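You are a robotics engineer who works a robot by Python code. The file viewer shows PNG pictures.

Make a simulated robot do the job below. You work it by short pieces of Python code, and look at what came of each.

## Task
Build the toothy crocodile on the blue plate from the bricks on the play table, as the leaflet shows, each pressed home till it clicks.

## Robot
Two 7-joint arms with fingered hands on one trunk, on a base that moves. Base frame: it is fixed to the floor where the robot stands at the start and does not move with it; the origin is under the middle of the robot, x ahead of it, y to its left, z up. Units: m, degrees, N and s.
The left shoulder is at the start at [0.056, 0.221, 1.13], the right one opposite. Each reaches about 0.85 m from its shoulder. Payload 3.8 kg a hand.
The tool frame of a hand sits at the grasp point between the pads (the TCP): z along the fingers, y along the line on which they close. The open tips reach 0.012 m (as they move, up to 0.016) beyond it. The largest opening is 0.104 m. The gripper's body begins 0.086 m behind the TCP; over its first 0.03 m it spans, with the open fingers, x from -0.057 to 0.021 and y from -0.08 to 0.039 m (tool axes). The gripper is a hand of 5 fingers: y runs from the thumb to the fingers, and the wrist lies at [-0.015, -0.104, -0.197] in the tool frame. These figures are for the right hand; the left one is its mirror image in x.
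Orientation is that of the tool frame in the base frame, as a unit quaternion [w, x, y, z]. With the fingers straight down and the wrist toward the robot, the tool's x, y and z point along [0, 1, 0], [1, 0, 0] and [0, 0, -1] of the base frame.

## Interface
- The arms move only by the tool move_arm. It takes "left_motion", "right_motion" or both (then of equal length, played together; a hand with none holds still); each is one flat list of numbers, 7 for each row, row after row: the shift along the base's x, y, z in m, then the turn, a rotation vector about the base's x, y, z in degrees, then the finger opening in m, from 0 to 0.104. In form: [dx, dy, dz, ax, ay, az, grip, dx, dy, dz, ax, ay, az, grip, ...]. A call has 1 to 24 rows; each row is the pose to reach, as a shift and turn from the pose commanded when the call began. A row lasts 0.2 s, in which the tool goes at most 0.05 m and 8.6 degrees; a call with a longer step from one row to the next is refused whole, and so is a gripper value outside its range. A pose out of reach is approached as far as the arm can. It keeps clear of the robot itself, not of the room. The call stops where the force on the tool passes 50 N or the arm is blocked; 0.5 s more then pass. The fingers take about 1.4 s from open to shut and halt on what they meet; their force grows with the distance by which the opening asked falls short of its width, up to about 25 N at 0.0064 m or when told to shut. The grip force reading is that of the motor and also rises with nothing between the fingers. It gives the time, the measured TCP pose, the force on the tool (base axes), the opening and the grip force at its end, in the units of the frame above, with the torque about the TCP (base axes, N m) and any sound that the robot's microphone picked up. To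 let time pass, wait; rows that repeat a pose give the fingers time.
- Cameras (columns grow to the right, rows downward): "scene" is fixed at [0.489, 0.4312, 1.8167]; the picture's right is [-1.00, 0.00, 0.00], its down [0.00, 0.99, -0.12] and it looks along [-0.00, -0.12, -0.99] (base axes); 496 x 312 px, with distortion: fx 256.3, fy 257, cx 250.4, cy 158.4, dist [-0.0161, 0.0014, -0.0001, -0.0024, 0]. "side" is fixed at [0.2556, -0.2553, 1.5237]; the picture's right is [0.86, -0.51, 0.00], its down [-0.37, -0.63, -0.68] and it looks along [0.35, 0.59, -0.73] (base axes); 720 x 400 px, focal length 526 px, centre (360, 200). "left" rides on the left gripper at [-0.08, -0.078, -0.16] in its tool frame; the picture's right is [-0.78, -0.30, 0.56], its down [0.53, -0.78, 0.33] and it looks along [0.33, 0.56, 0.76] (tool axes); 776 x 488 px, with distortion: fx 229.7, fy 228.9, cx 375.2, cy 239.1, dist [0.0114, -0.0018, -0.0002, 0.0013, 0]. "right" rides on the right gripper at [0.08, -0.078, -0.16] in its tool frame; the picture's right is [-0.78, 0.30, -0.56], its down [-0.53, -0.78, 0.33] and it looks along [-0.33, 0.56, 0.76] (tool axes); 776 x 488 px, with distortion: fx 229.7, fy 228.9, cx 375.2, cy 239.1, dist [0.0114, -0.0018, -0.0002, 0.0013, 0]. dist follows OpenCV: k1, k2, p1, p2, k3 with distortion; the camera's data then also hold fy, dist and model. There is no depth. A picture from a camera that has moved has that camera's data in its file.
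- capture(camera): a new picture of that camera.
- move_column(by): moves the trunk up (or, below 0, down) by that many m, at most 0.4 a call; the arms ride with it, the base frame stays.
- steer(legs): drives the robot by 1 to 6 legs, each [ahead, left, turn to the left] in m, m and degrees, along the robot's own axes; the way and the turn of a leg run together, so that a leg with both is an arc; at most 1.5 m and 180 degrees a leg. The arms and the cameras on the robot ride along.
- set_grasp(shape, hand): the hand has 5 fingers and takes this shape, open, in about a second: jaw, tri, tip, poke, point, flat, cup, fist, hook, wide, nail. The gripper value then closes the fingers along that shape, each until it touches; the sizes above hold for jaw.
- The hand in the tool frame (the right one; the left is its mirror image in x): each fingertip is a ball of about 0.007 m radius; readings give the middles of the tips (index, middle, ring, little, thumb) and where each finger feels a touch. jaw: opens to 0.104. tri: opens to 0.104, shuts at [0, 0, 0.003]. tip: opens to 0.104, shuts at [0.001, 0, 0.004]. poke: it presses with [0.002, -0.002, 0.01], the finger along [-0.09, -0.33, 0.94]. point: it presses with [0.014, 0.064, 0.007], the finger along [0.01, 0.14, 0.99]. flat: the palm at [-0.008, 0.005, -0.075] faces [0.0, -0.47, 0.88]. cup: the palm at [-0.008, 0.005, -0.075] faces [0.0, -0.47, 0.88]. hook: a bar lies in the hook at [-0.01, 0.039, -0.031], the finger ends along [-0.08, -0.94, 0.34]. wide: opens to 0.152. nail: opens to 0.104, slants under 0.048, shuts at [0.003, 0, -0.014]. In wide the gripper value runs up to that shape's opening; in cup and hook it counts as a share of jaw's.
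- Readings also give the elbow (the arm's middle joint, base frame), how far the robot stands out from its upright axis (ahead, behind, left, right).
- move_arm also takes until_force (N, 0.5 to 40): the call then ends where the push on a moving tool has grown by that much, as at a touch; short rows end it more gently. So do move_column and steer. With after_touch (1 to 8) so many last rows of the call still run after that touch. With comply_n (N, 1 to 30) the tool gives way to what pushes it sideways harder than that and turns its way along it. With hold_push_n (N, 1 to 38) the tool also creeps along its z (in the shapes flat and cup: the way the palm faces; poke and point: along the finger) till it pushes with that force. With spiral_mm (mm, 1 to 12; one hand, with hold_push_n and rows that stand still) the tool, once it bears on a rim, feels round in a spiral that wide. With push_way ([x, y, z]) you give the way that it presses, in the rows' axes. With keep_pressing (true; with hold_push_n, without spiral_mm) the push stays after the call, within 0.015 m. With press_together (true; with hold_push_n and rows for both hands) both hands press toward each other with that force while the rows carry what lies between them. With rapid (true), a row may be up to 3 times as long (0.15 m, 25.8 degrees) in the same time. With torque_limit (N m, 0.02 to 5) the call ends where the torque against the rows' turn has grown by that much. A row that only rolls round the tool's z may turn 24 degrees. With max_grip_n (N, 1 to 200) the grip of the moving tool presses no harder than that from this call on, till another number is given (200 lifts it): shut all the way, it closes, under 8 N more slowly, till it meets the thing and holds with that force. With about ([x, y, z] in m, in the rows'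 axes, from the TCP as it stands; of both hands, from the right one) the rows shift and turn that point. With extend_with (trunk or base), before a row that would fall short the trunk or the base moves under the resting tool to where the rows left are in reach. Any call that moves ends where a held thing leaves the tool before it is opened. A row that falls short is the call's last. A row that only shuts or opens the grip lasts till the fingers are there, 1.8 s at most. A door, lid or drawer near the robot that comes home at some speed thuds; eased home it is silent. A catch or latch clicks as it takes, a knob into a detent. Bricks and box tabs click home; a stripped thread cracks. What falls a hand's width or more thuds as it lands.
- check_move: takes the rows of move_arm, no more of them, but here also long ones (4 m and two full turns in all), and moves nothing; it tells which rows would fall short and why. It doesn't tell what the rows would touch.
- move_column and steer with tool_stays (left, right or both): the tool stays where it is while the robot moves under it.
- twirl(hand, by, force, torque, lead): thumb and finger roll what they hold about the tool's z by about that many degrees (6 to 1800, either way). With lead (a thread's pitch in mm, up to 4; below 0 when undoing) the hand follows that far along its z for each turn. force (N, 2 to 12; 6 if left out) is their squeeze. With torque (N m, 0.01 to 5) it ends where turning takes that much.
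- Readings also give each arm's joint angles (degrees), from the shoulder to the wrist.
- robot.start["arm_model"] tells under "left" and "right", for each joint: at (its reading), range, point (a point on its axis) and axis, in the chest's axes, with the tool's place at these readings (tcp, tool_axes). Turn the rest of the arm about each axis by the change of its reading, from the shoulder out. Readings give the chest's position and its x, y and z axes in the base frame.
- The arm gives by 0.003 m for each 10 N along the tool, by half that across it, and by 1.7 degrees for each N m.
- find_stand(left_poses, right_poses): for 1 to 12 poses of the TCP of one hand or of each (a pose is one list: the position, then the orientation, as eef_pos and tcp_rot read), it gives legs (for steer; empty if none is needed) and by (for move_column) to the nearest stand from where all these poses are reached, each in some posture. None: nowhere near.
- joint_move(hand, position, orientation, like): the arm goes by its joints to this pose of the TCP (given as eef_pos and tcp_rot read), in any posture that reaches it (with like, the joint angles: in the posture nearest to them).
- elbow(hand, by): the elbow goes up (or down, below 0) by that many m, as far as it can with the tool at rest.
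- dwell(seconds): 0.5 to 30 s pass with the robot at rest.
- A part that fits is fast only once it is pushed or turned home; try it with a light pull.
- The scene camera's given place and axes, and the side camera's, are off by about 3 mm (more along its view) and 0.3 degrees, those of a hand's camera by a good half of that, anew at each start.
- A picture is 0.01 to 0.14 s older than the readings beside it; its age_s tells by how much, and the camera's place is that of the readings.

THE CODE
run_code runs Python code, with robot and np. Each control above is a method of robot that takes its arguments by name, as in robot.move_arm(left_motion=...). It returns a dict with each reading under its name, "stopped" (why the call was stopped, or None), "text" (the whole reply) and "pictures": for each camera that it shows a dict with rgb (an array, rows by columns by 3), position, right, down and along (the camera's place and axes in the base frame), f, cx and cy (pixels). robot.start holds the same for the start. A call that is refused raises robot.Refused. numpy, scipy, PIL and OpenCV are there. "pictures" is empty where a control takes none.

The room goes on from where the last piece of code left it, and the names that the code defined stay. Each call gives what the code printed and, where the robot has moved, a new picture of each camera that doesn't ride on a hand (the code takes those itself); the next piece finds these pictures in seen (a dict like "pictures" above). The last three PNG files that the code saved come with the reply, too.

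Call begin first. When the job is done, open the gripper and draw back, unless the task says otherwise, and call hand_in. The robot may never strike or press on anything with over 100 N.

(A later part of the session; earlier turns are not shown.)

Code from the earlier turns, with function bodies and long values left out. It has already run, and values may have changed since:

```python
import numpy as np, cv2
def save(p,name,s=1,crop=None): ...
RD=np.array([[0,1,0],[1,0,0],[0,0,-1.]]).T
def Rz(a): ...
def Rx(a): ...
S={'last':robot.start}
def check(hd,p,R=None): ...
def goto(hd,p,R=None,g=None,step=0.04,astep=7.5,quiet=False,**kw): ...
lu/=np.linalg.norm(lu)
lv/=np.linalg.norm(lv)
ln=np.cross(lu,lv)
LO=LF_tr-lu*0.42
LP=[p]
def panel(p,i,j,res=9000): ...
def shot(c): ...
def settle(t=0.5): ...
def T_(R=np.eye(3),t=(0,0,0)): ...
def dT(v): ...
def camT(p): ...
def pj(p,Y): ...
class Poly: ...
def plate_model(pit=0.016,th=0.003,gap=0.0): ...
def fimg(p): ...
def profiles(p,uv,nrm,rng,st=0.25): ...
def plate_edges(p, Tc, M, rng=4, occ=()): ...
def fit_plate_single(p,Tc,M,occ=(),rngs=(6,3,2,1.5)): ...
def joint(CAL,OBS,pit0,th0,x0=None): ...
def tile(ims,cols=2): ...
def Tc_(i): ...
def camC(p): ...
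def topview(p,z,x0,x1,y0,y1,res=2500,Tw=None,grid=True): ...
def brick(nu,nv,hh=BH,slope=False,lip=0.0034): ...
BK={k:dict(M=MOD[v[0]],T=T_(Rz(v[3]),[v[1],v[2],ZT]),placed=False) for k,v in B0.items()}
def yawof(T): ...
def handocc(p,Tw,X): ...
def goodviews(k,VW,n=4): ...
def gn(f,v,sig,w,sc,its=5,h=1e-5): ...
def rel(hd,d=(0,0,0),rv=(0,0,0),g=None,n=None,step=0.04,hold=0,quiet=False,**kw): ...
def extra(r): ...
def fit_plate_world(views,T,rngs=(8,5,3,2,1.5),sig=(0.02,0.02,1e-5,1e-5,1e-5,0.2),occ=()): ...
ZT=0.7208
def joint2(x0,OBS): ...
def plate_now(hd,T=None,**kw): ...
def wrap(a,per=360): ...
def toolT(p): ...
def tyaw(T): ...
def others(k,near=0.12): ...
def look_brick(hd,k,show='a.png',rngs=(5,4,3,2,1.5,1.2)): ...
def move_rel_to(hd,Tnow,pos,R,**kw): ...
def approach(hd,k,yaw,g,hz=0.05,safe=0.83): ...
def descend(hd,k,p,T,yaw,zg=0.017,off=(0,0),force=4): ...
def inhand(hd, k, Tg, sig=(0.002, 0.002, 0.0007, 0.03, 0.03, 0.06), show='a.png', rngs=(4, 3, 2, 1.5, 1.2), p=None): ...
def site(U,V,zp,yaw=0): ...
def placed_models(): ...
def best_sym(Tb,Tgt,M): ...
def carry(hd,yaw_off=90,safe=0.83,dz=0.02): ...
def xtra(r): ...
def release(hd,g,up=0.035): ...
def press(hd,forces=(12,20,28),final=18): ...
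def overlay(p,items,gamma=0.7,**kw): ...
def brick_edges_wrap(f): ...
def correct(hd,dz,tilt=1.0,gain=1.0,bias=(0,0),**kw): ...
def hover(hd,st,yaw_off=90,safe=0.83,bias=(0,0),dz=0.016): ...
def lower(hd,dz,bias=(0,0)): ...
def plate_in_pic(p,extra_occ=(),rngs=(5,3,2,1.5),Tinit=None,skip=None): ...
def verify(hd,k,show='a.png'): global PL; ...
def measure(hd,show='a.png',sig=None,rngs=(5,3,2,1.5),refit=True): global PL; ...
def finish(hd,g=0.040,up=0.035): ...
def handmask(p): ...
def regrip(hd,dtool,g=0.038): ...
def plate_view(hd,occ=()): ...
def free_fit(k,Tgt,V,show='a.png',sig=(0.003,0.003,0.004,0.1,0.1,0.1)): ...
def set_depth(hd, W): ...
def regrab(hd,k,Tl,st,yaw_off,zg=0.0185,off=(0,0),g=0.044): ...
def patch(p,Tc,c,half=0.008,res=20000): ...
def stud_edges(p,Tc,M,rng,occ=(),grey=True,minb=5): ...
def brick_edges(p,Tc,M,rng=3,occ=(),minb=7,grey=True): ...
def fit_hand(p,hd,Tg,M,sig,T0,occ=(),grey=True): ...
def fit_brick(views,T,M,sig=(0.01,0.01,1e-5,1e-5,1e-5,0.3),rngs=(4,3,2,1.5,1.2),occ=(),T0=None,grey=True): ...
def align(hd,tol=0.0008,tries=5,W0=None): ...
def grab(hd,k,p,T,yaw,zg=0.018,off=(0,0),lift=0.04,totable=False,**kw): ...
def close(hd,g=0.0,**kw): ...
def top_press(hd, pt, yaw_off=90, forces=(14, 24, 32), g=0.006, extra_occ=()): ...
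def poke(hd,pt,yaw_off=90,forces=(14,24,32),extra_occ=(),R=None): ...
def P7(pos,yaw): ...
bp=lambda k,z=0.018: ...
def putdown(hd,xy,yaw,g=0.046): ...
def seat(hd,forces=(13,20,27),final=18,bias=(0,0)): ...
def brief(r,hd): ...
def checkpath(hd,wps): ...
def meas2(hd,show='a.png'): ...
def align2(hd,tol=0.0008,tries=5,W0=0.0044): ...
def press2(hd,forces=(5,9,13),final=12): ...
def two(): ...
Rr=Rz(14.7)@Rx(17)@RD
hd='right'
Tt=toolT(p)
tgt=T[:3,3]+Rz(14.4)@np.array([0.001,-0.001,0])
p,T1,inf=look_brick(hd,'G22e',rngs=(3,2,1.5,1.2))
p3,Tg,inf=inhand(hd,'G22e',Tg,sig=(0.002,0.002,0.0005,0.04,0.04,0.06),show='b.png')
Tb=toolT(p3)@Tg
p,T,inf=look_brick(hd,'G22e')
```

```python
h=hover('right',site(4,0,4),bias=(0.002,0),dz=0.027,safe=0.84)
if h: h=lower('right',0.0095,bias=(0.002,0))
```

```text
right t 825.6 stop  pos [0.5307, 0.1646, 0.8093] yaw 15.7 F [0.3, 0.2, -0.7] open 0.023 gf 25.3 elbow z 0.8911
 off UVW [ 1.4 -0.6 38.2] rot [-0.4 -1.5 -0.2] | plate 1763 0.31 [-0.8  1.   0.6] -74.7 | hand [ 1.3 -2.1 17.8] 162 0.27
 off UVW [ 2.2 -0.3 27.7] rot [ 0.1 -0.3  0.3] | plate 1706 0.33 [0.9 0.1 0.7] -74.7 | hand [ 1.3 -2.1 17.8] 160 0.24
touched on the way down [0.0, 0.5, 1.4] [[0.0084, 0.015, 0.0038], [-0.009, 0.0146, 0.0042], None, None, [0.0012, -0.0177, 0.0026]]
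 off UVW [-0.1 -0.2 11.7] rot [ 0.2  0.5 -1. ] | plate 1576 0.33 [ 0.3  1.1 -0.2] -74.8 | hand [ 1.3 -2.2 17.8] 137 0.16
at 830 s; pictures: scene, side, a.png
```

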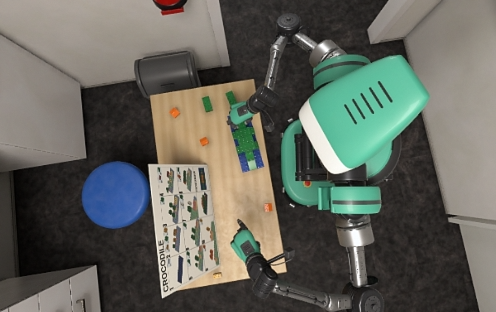

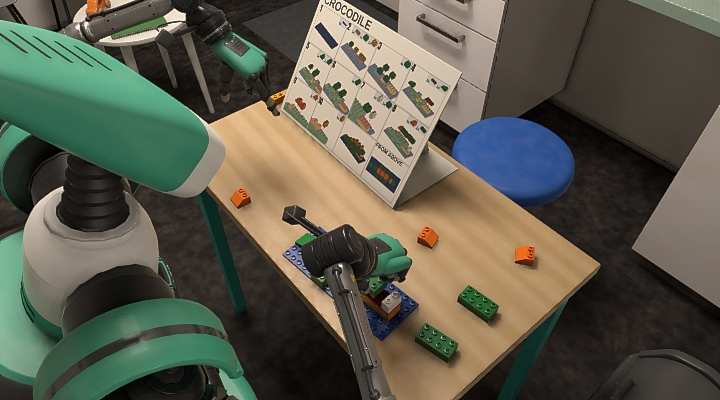

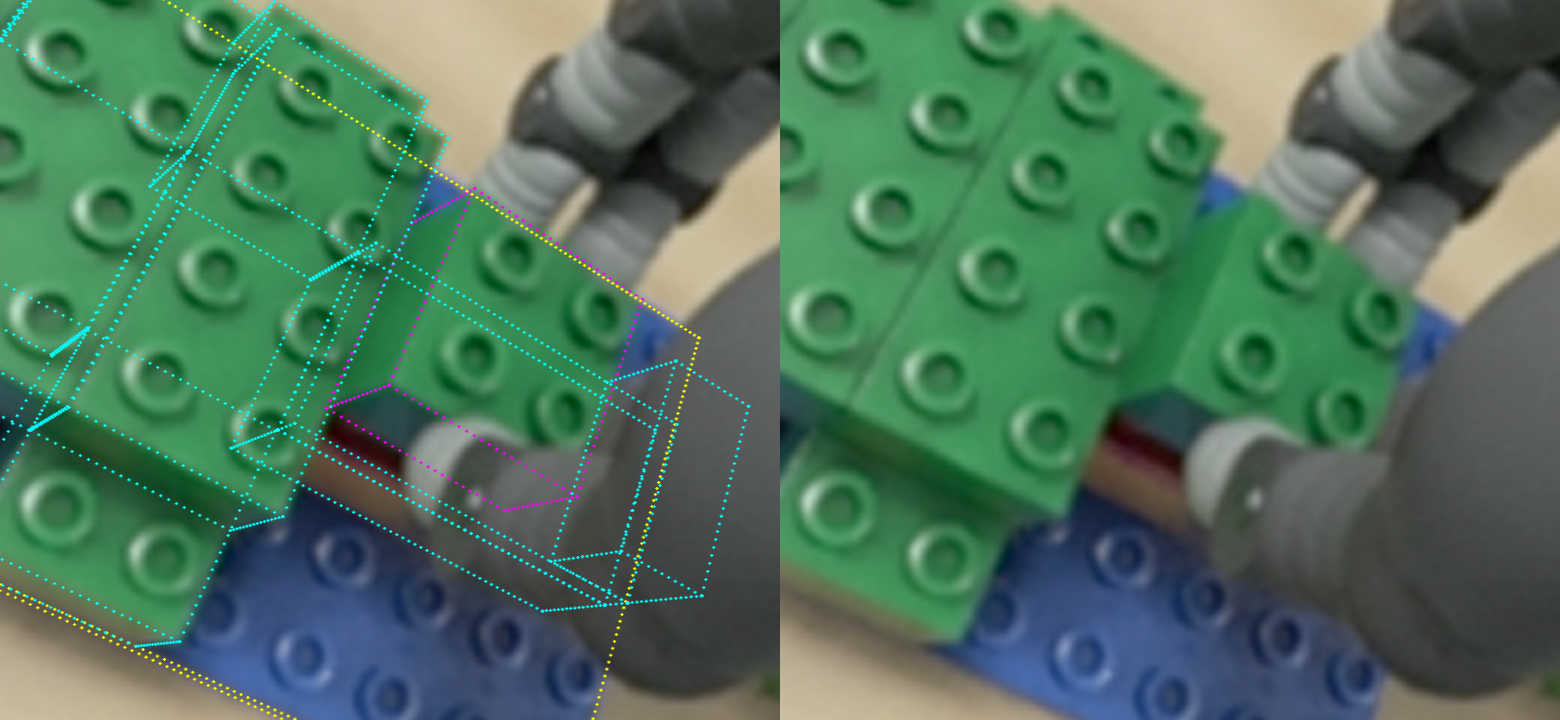

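```python
correct(hd,0.0135,tilt=0.3,quiet=True,bias=(0.0015,0)); settle(); h=measure(hd,show=None)
if h['d'][0]>0.0006:
    r=rel(hd,(0,0,0.008-h['d'][2]),step=0.002,until_force=3); settle(); h=measure(hd,show=None)
    if not r['stopped']:
        ok=seat(hd,bias=(0.0004,0)); print(ok)
```

```text
off UVW [ 2.4  0.2 13.5] rot [ 0.2 -0.3  0.5] | plate 1677 0.32 [-0.7 -0.3  0.3] -74.8 | hand [ 1.1 -2.4 17.8] 161 0.21
right t 832.4 stop  pos [0.531, 0.1638, 0.7773] yaw 16.7 F [0.0, 1.1, -0.2] open 0.022 gf 24.7 elbow z 0.8848
 off UVW [ 2.  -0.1  6.8] rot [0.3 0.2 0.7] | plate 1591 0.33 [0.7 0.1 0.3] -74.8 | hand [ 1.3 -2.4 17.8] 155 0.22
 off UVW [0.3 1.  8. ] rot [ 0.4 -0.1  0.2] | plate 1612 0.32 [-0.  -0.6  0.1] -74.8 | hand [ 1.1 -2.3 17.8] 135 0.19
right t 836.1 stop stopped in row 8 (right hand): the force on the tool changed pos [0.5321, 0.166, 0.7736] yaw 16.1 F [-1.0, -0.8, 3.4] open 0.022 gf 25.3 elbow z 0.8815
 off UVW [0.2 0.4 2.9] rot [ 0.5 -0.2  0.2] | plate 1560 0.31 [-1.1  0.   0.8] -74.9 | hand [ 1.  -2.3 17.8] 124 0.20
right t 838.6 stop  pos [0.5312, 0.1659, 0.7706] yaw 16.1 F [-1.3, -2.6, 11.5] open 0.0223 gf 25.4 elbow z 0.8782
   heard: click moment [-0.03, 0.04, -0.07]
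right t 840.2 stop  pos [0.5311, 0.1653, 0.7698] yaw 15.9 F [-2.0, -3.5, 19.4] open 0.0227 gf 24.9 elbow z 0.8792
   heard: None
 off UVW [ 1.1  1.2 -1.5] rot [ 1.  -1.2  0. ] | plate 1528 0.32 [0.1 0.3 0.5] -74.9 | hand [ 0.3 -2.1 17.6] 111 0.17
True
at 840 s; pictures: scene, side, a.png
```

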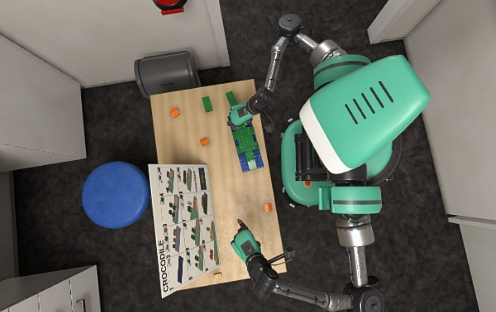

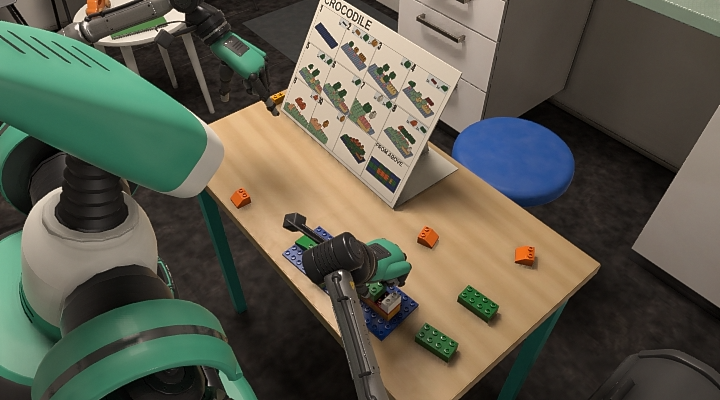

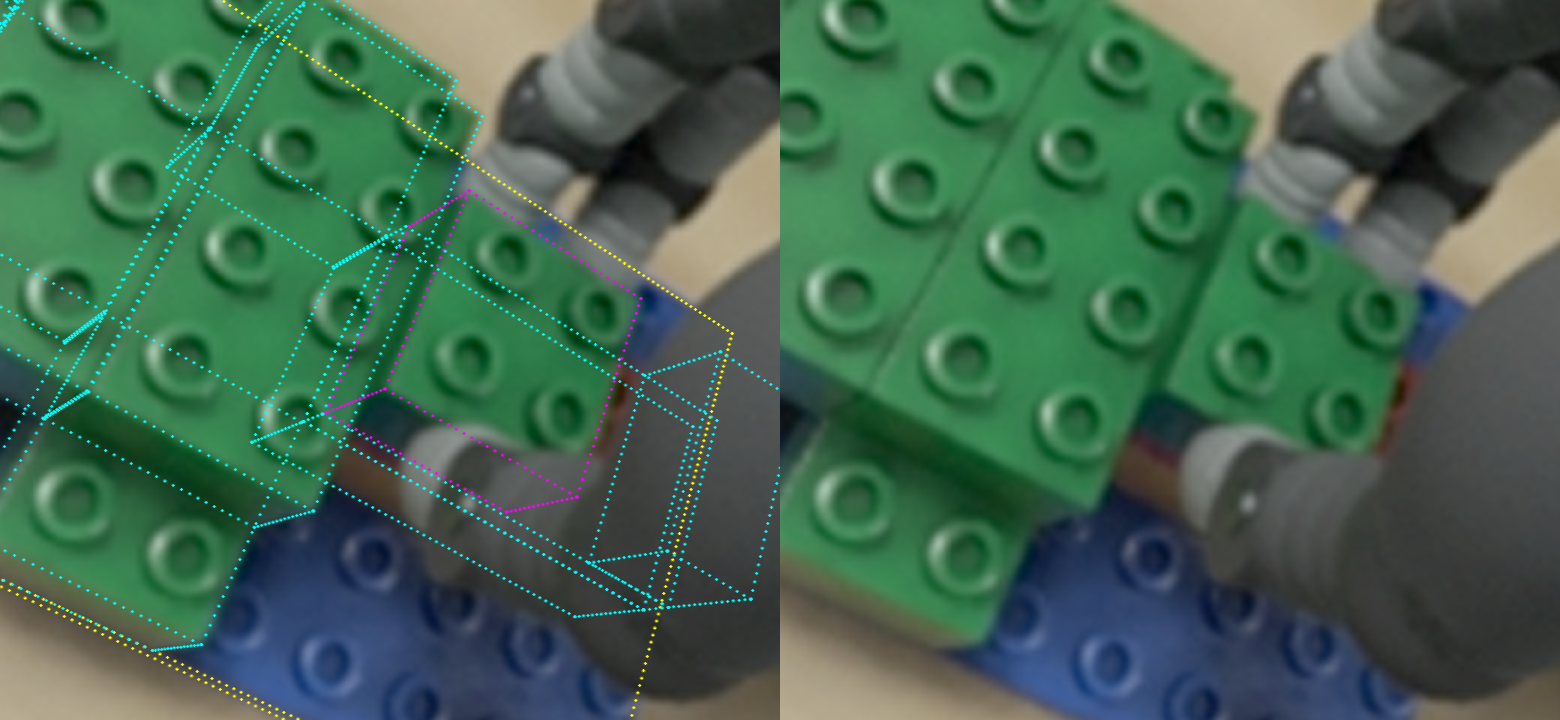

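```python
p=finish('right',g=0.036)
import os,glob
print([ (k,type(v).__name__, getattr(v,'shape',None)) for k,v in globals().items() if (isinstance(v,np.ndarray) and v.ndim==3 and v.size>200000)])
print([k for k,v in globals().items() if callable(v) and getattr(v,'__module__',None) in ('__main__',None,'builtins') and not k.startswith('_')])
print(glob.glob('*.png'))
```

```text
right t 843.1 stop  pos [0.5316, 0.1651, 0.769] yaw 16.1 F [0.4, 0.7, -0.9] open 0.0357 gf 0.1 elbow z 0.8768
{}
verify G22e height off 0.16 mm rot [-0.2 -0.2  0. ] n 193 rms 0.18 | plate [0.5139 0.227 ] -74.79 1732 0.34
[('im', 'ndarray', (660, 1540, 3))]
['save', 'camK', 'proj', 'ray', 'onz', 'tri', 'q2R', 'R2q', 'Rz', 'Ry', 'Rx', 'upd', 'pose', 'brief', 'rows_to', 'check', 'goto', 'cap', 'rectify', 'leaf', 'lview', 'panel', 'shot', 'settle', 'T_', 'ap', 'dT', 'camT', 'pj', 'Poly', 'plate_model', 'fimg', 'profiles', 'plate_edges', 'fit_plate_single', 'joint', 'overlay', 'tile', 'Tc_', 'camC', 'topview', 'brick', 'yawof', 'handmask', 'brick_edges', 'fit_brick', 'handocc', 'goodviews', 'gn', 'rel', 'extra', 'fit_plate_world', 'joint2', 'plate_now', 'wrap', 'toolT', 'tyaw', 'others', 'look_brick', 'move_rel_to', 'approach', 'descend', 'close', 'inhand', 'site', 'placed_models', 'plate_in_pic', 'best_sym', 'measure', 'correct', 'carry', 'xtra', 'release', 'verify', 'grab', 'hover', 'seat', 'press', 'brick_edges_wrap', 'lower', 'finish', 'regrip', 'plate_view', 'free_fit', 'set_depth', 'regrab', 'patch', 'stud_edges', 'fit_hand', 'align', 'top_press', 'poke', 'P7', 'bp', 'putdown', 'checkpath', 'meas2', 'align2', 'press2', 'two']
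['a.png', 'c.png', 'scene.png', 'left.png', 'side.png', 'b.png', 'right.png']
at 846 s; pictures: scene, side, c.png
```

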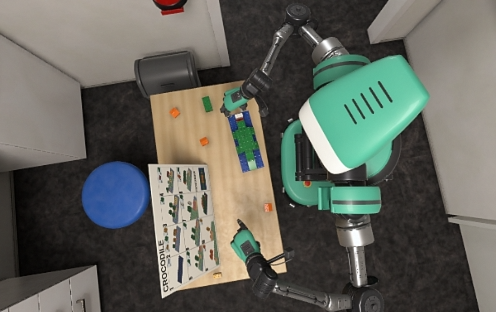

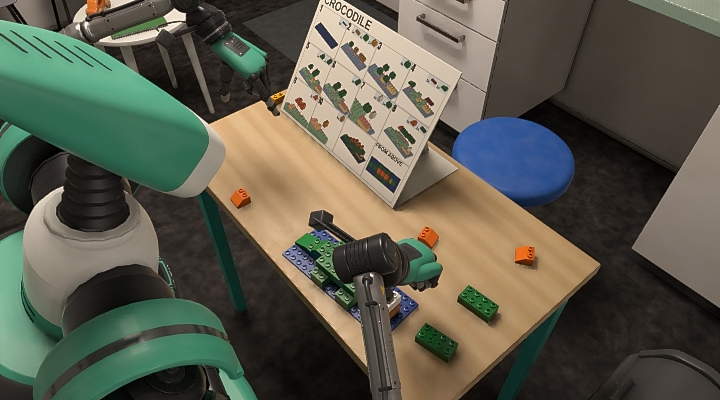

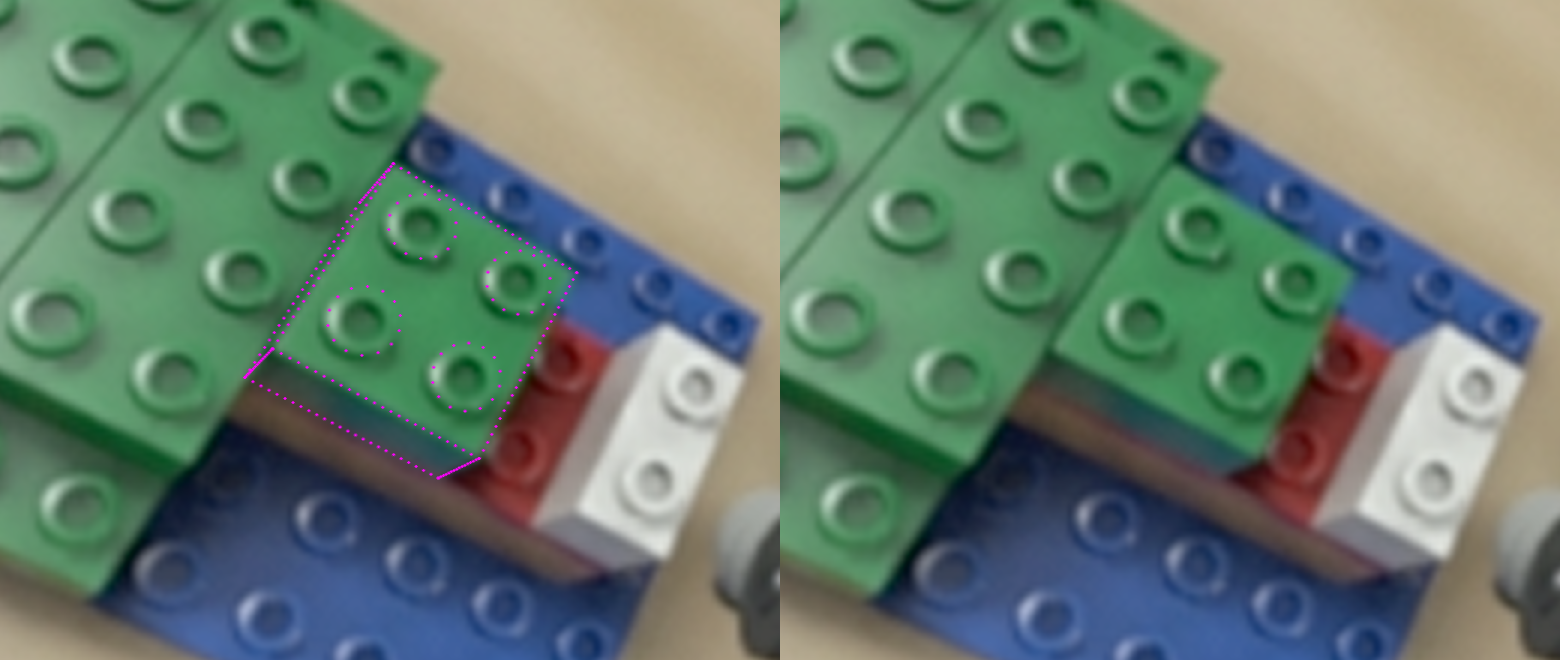

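```python
def bestp(i,j):
    c=LO+(0.012+0.098*j+0.051)*lu-(0.03+0.0855*i+0.045)*lv
    sc=[]
    for q in LP:
        d=c-np.array(q['position']); z=d@np.array(q['along']); u=d@np.array(q['right'])/z*229; v=d@np.array(q['down'])/z*229
        ok=z>0 and abs(u)<330 and -200<v<-20
        sc.append((abs(d@ln)/z**3)*(1 if ok else 0.01))
    return LP[int(np.argmax(sc))]
ims=[panel(bestp(i,j),i,j,res=5000) for i,j in [(1,2),(1,3),(2,0),(2,1),(2,2),(2,3)]]
save(tile(ims,3),'a.png')
```

```text
at 846 s; pictures: a.png
```

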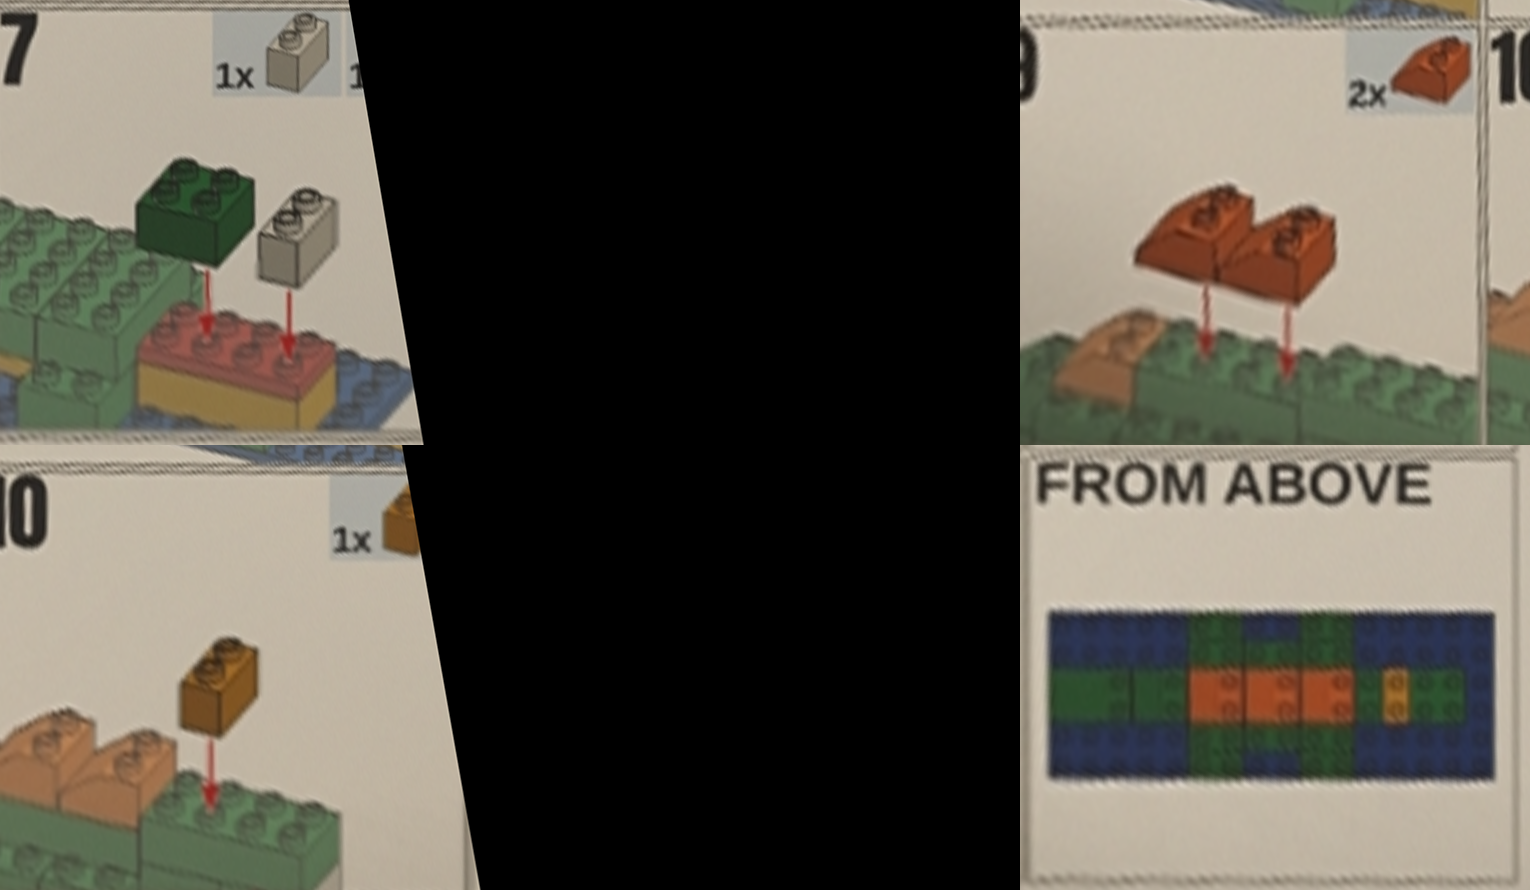

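```python
res=approach('right','G24e',21.8,0.05,safe=0.84)
if res:
    p,T,inf=res
    if inf['rms']<0.45: h=grab('right','G24e',p,T,21.8,zg=0.0192,off=(0,0))
```

```text
right t 848.5 stop  pos [0.5758, 0.0411, 0.7698] yaw 22.0 F [-0.3, 0.4, -0.2] open 0.0485 gf 0.0 elbow z 0.9378
G24e seen [0.5736 0.0406] -68.1 shift mm [-1.   0.1] n 309 rms 0.22 score 167
right t 851.2 stop  pos [0.5733, 0.041, 0.7379] yaw 22.0 F [0.5, 0.1, -0.2] open 0.0485 gf 0.0 elbow z 0.933
G24e seen [0.5744 0.0408] -67.9 shift mm [0.8 0.1] n 274 rms 0.25 score 135
   grip error [ 0.3 -0.3 -3.2]
G24e seen [0.5742 0.0405] -68.1 shift mm [ 0.6 -0.2] n 278 rms 0.19 score 142
   grip error [-0.4  0.9  0.8]
right t 854.5 stop  pos [0.5737, 0.0405, 0.7419] yaw 22.0 F [0.6, 0.1, 0.6] open 0.0228 gf 25.1 elbow z 0.9322
tips [[0.0088, 0.0188, 0.0042], [-0.0091, 0.0198, 0.0044], [-0.0006, -0.0223, 0.0028]] touch [[0.0089, 0.0134, 0.0048], [-0.0089, 0.0155, 0.0039], None, None, [0.0002, -0.017, 0.0027]]
right t 856.0 stop  pos [0.5723, 0.0408, 0.7812] yaw 22.0 F [-0.1, 0.3, -0.6] open 0.0224 gf 24.7 elbow z 0.9382
in hand [-1.6 -2.  20.1] tilt [-0.   0.8] yaw -87.4 n 210 rms 0.21 sd [0.22 0.26 0.19] [0.6 0.5 0.3]
at 857 s; pictures: scene, side, a.png, b.png
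```

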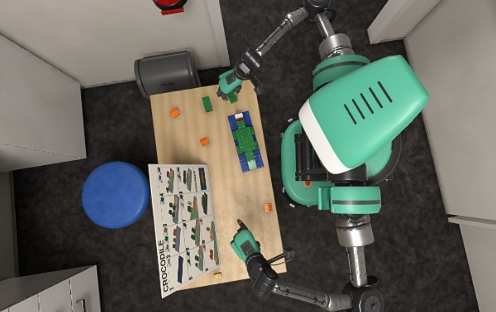

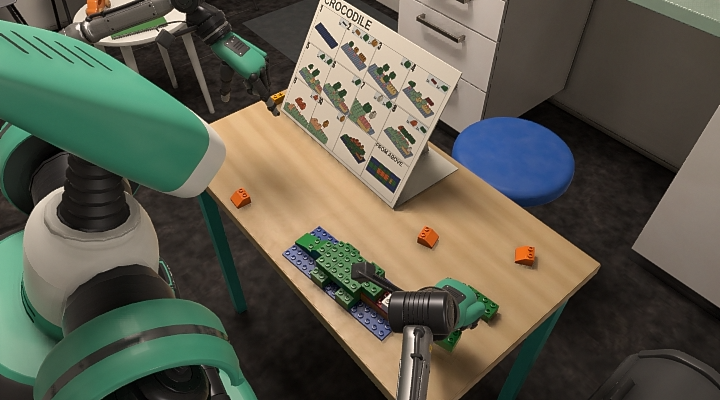

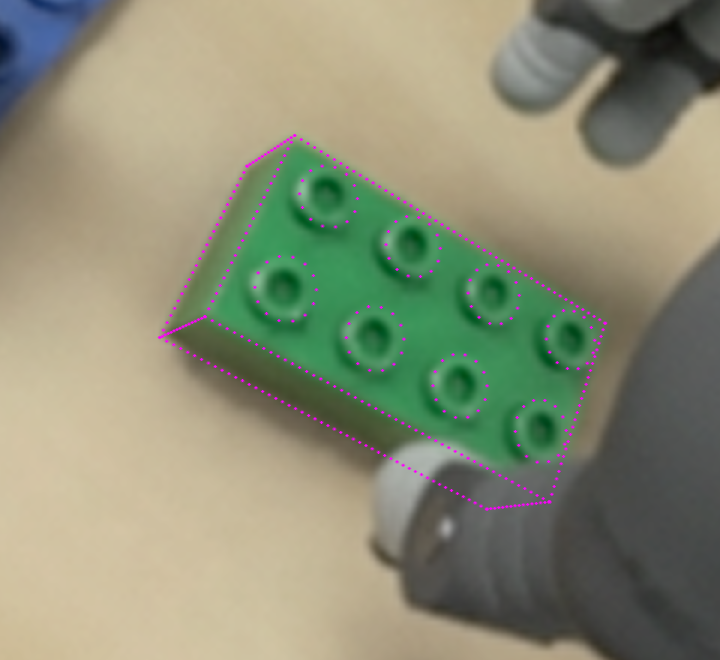

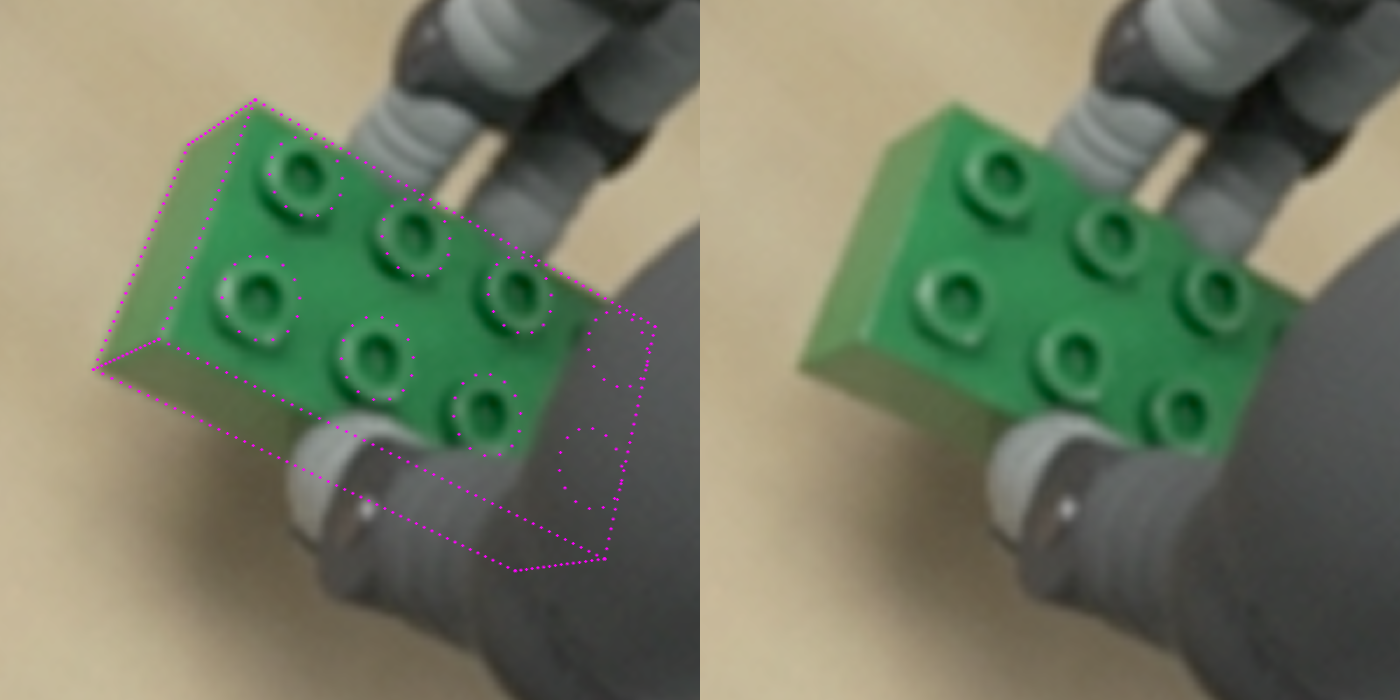

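```python
h=hover('right',site(1,0,6),bias=(-0.002,0),dz=0.015,safe=0.85)
if h:
    correct(hd,0.0085,tilt=0.3,quiet=True,step=0.003,until_force=3,bias=(-0.001,0)); settle(); h=measure(hd)
```

```text
right t 859.7 stop  pos [0.5203, 0.213, 0.8192] yaw 12.7 F [-0.7, -0.5, 0.4] open 0.0222 gf 24.7 elbow z 0.8924
 off UVW [ 2.6  1.9 32.7] rot [ 0.1 -1.  -0.6] | plate 1397 0.29 [-0.7  0.   1.5] -74.9 | hand [-1.2 -2.3 20.1] 216 0.21
 off UVW [-2.3 -0.6 15.3] rot [-0.2 -0.3  0.5] | plate 1168 0.31 [-1.2  1.1  1.3] -74.9 | hand [-1.2 -2.2 20.1] 194 0.21
 off UVW [-2.2 -0.3 10. ] rot [ 0.1  0.1 -0.1] | plate 1231 0.31 [0.6 0.1 0.6] -74.8 | hand [-0.9 -2.2 20.1] 211 0.24
at 863 s; pictures: scene, side, a.png
```

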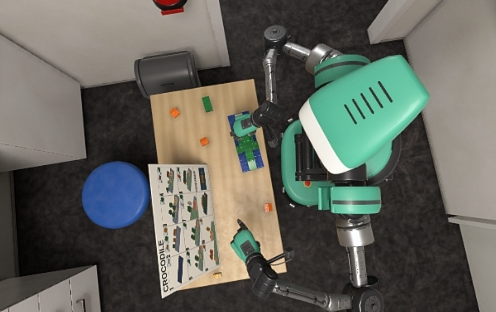

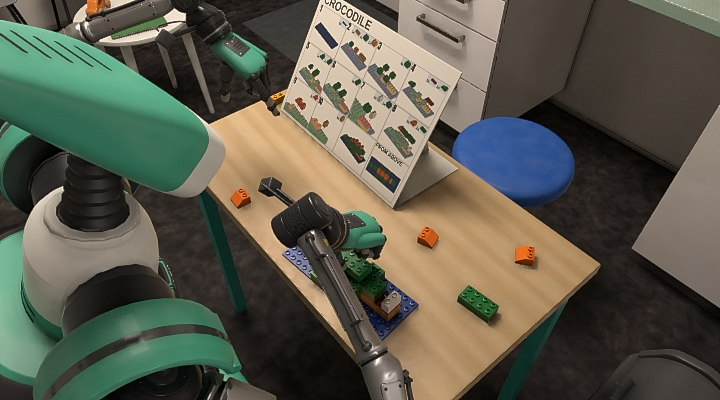

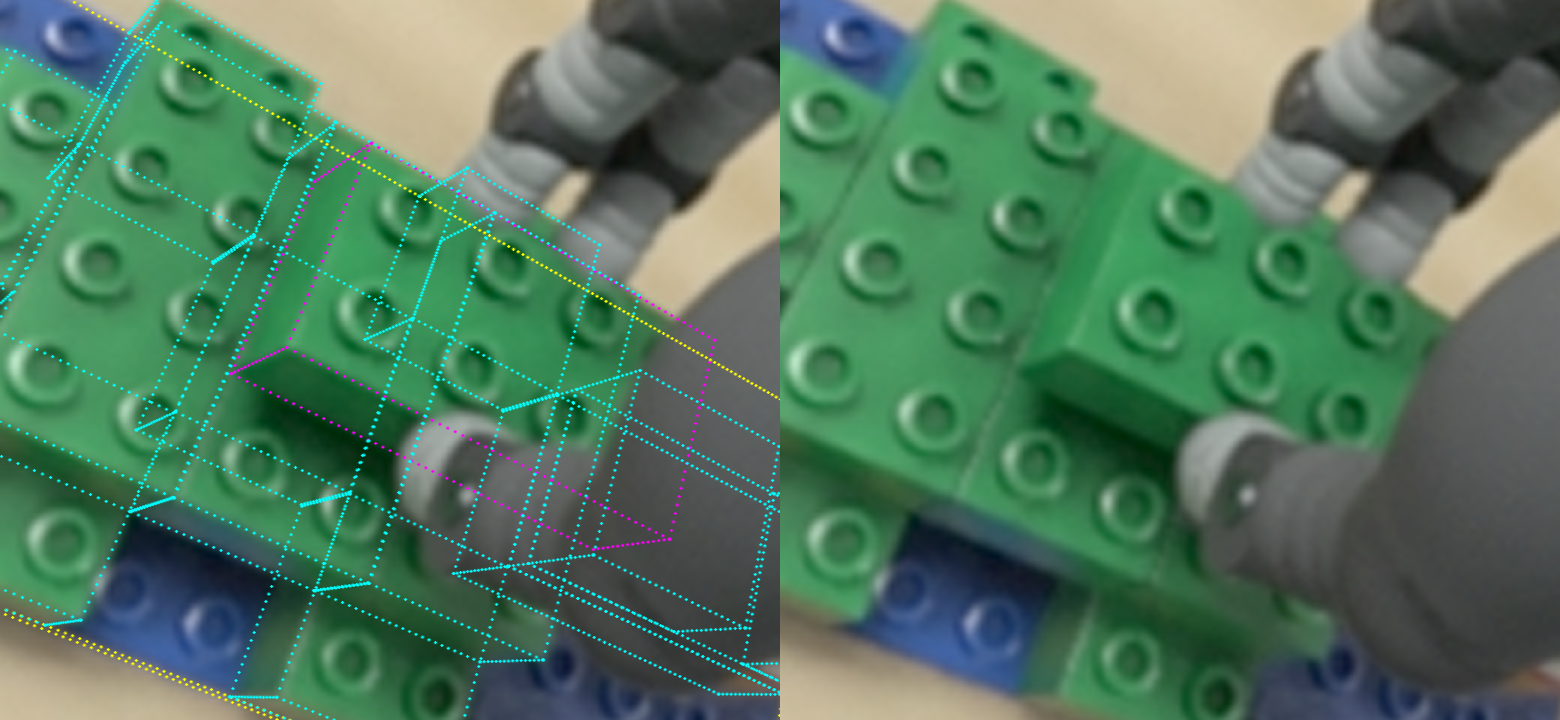

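```python
correct(hd,0.0075,tilt=0.0,quiet=True,step=0.003,until_force=3,bias=(-0.0009,0)); settle(); h=measure(hd,show=None)
if h['d'][0]>-0.0003 or abs(h['d'][1])>0.001:
    correct(hd,0.0072,tilt=0.0,gain=0.8,quiet=True,until_force=3,bias=(-0.0009,0)); settle(); h=measure(hd,show=None)
r=rel(hd,(0,0,-0.008),n=8,until_force=3); settle(); h=measure(hd); print(S['last']['right_moment'])
```

```text
off UVW [-0.9 -0.2  7.4] rot [ 0.2  0.2 -1.3] | plate 1196 0.29 [ 0.2 -1.  -0.2] -74.9 | hand [-1.3 -2.1 20.1] 214 0.25
right t 866.2 stop stopped in row 8 (right hand): the force on the tool changed pos [0.5184, 0.2146, 0.7905] yaw 12.9 F [0.6, 0.8, 1.5] open 0.0222 gf 25.2 elbow z 0.8827
 off UVW [-0.1 -0.3  3. ] rot [ 0.5 -0.  -0.6] | plate 1178 0.30 [-0.2  0.2  0.9] -74.9 | hand [-1.3 -2.2 20.1] 199 0.29
[-0.01, -0.01, 0.01]
at 867 s; pictures: scene, side, a.png
```

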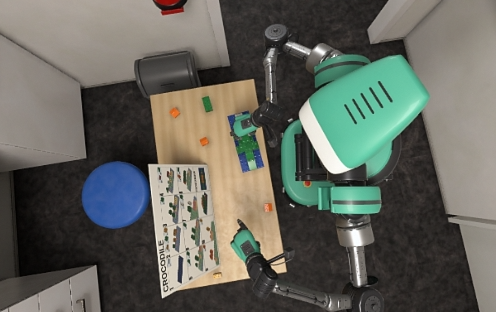

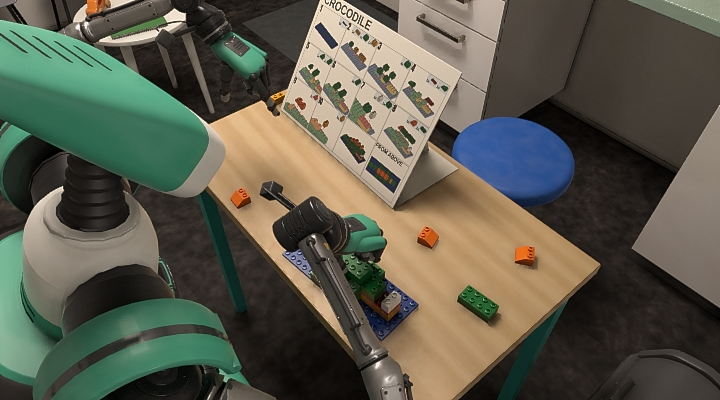

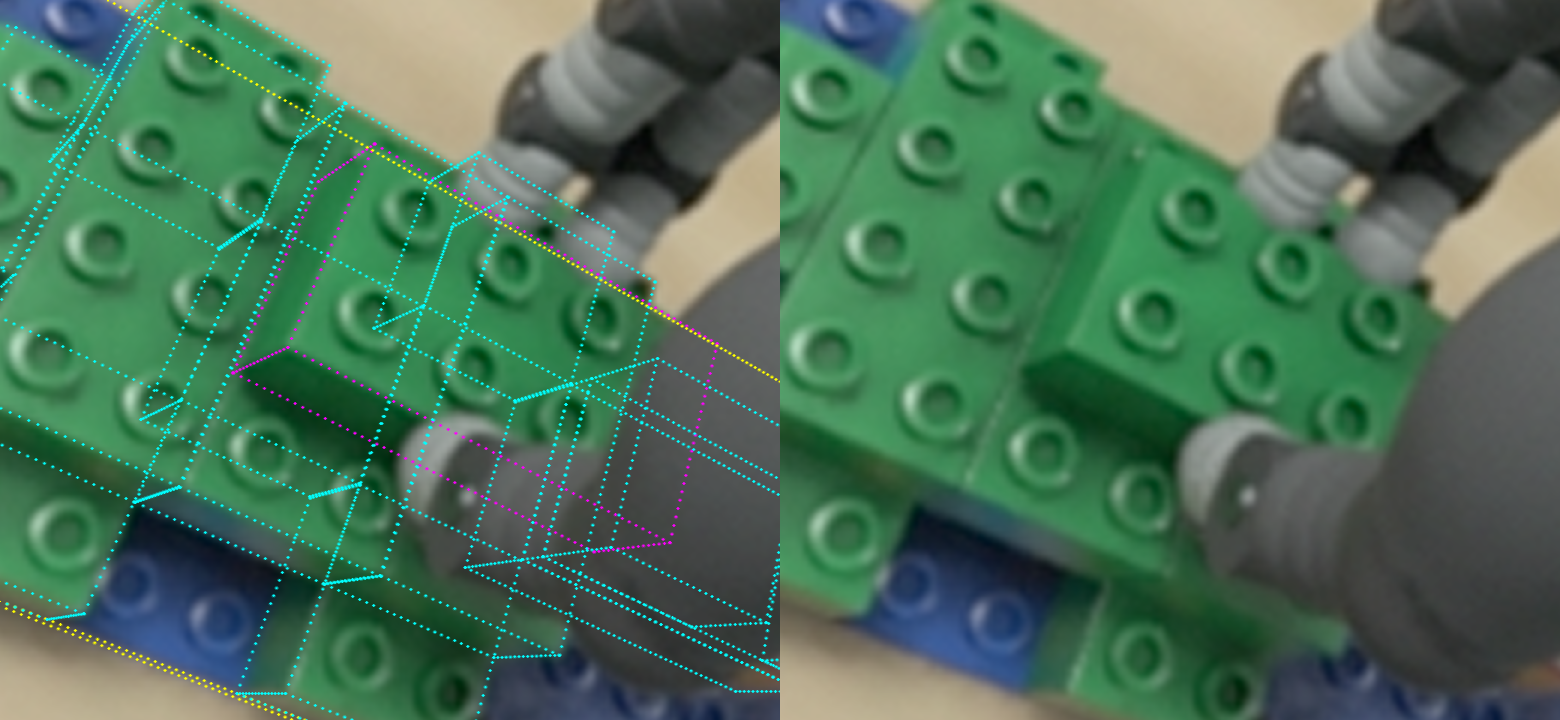

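```python
ok=press(hd,(18,27,32),final=27); print(ok,S['last'].get('right_touch'))
if ok: p=finish(hd,g=0.036)
```

```text
right t 868.6 stop  pos [0.5174, 0.2147, 0.7862] yaw 12.7 F [-0.9, -1.3, 17.3] open 0.0227 gf 24.8 elbow z 0.8772
   heard: None moment [-0.04, 0.0, -0.01]
 off UVW [ 0.5  1.3 -0.4] rot [ 1.2 -1.9  0.6] | plate 1167 0.29 [-0.6  1.3 -0. ] -75.0 | hand [-2.4 -1.7 19.8] 174 0.27
right t 870.4 stop  pos [0.5165, 0.2155, 0.7829] yaw 12.7 F [-0.1, -2.5, 26.1] open 0.0229 gf 24.9 elbow z 0.8793
   heard: click moment [-0.05, 0.09, 0.0]
 off UVW [ 1.6  2.3 -3.7] rot [ 1.7 -0.8  0.4] | plate 1246 0.31 [-1.  -0.4  0.3] -75.0 | hand [-3.4 -0.9 19.7] 164 0.35
True [[0.0086, 0.0137, 0.0044], [-0.0093, 0.015, 0.0017], None, None, [-0.0013, -0.017, 0.0026]]
right t 873.5 stop  pos [0.5165, 0.2133, 0.7825] yaw 12.8 F [0.1, 0.0, 0.2] open 0.0366 gf 0.1 elbow z 0.8817
{}
verify G24e height off -0.29 mm rot [ 0.3 -0.4 -0.1] n 353 rms 0.19 | plate [0.5119 0.2278] -74.77 1547 0.32
at 876 s; pictures: scene, side, a.png, c.png
```

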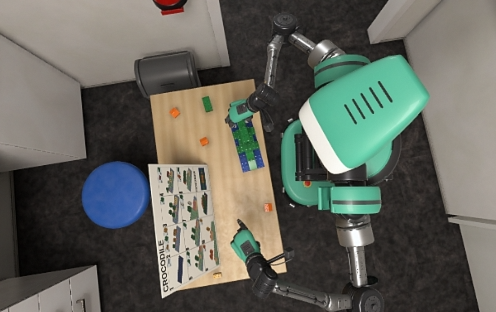

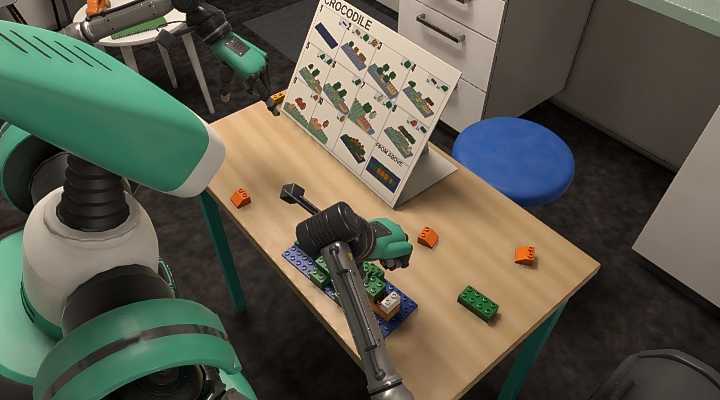

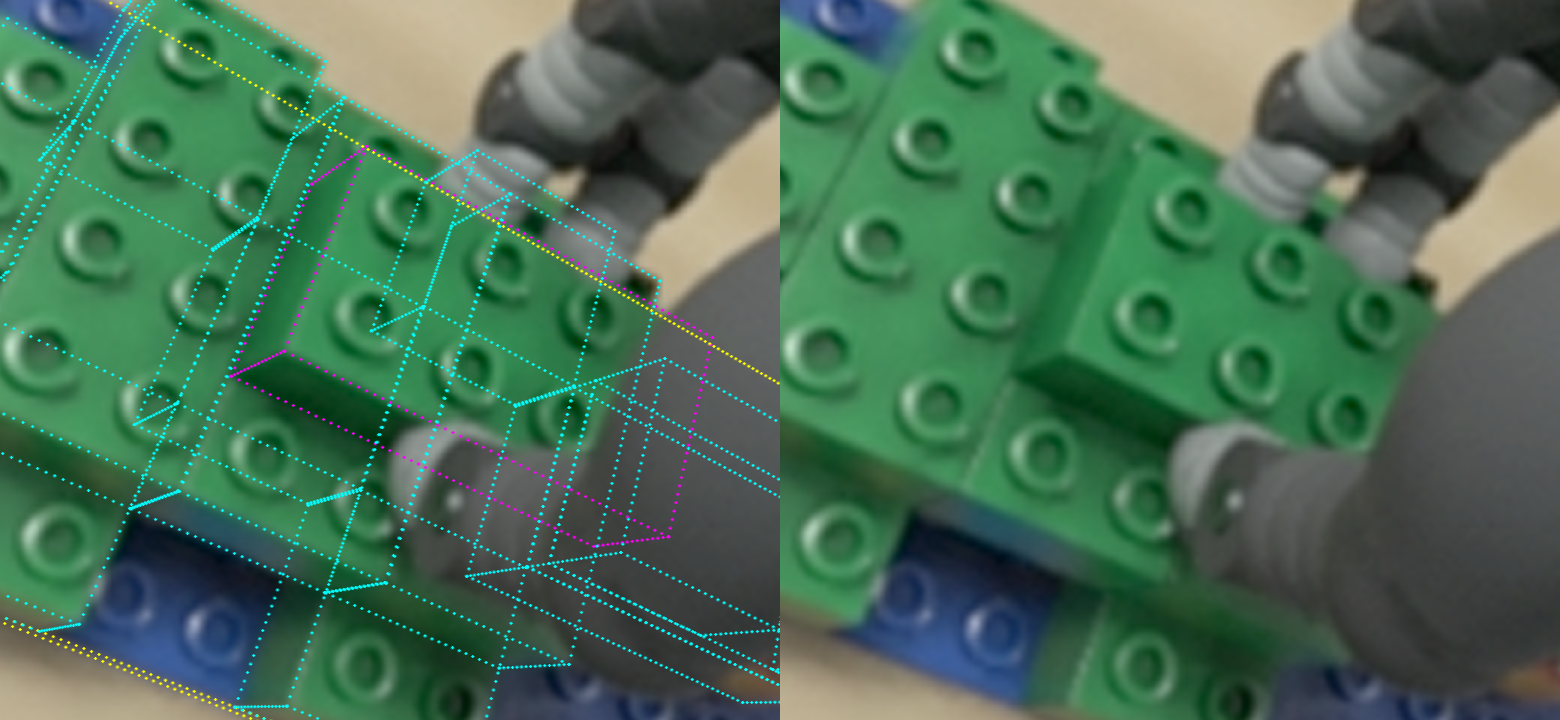

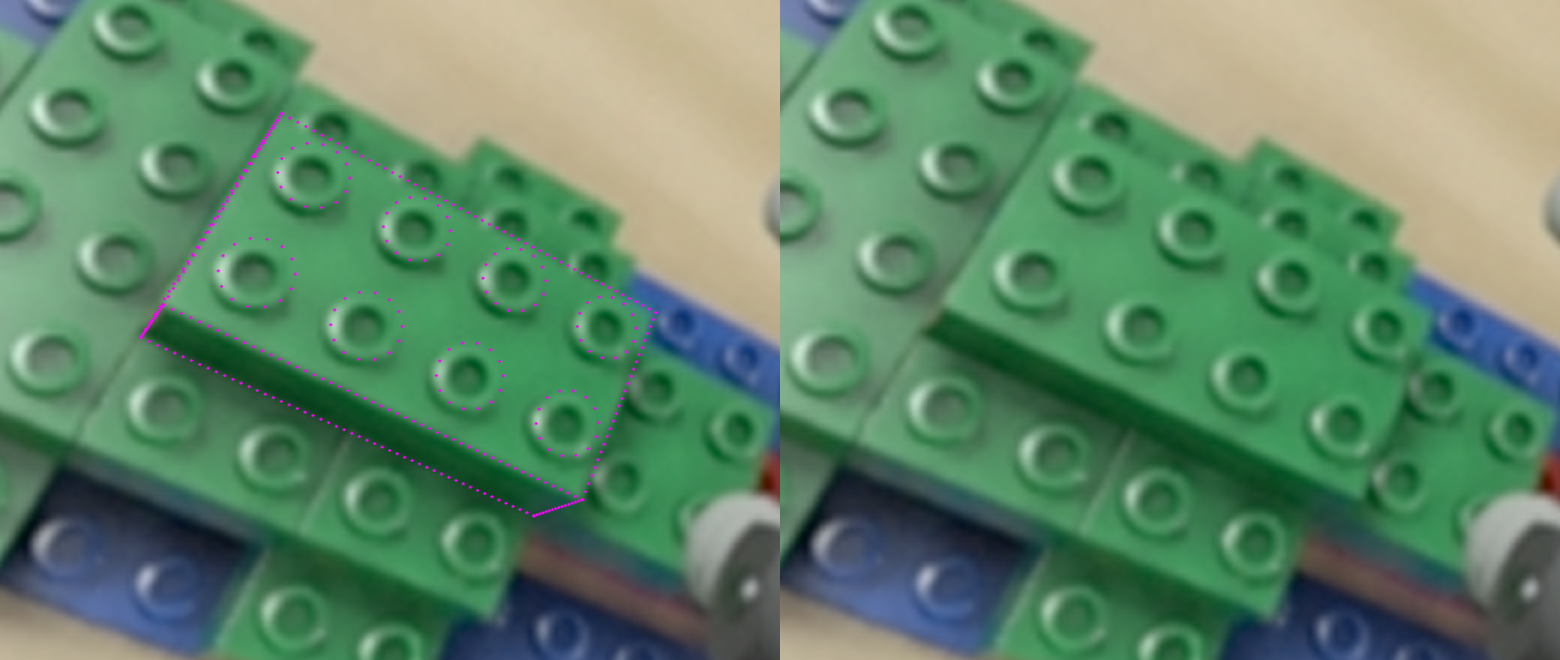

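```python
res=approach('right','G24d',16.6,0.05,safe=0.85)
if res:
    p,T,inf=res
    if inf['rms']<0.45:
        h=grab('right','G24d',p,T,16.6,zg=0.018,off=(0.002,0))
        if h:
            h=hover('right',site(5,0,7),bias=(0.003,0),dz=0.022,safe=0.85)
            if h: h=lower(hd,0.009,bias=(0.0025,0))
```

```text
right t 879.5 stop  pos [0.6819, 0.0597, 0.7692] yaw 17.0 F [0.0, 0.5, 0.2] open 0.0488 gf 0.1 elbow z 0.8953
G24d seen [0.68  0.063] -73.5 shift mm [-0.3 -0.5] n 322 rms 0.26 score 184
right t 882.1 stop  pos [0.679, 0.0663, 0.74] yaw 16.4 F [0.3, 0.6, 0.2] open 0.0488 gf 0.0 elbow z 0.8858
G24d seen [0.6797 0.0646] -73.7 shift mm [-0.4  1.5] n 273 rms 0.34 score 133
   grip error [0.4 0.2 0. ]
right t 884.7 stop  pos [0.6789, 0.0664, 0.74] yaw 16.4 F [0.6, -0.9, 0.4] open 0.0229 gf 24.9 elbow z 0.8858
tips [[0.0081, 0.0181, 0.0047], [-0.0095, 0.0186, 0.0035], [0.0005, -0.0232, 0.0034]] touch [[0.0078, 0.0139, 0.0036], [-0.0105, 0.014, 0.0048], None, None, [-0.0003, -0.0181, 0.0022]]
right t 886.1 stop  pos [0.6788, 0.0658, 0.7816] yaw 16.4 F [-0.4, -0.4, -0.8] open 0.0228 gf 25.5 elbow z 0.8965
in hand [-2.5 -3.8 18.1] tilt [-0.6  1.2] yaw -92.2 n 208 rms 0.32 sd [0.22 0.32 0.19] [0.7 0.5 0.3]
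right t 890.1 stop  pos [0.5354, 0.1549, 0.8268] yaw 17.4 F [0.2, -0.2, 0.0] open 0.0224 gf 24.6 elbow z 0.9057
 off UVW [ 1.7  0.9 35.5] rot [-0.5 -1.4  1.2] | plate 1808 0.31 [-0.3 -1.3  1.3] -74.9 | hand [-2.9 -3.7 18.1] 212 0.21
 off UVW [ 2.3 -1.2 22.3] rot [-0.2 -0.5  0.1] | plate 1735 0.31 [-0.9  0.5 -0.9] -74.9 | hand [-2.9 -3.6 18.1] 212 0.23
 off UVW [ 2.8 -0.2  8.8] rot [ 0.1  0.  -1. ] | plate 1729 0.32 [ 0.1 -0.2  0.3] -74.9 | hand [-2.4 -3.7 18.1] 208 0.21
at 894 s; pictures: scene, side, b.png, a.png
```

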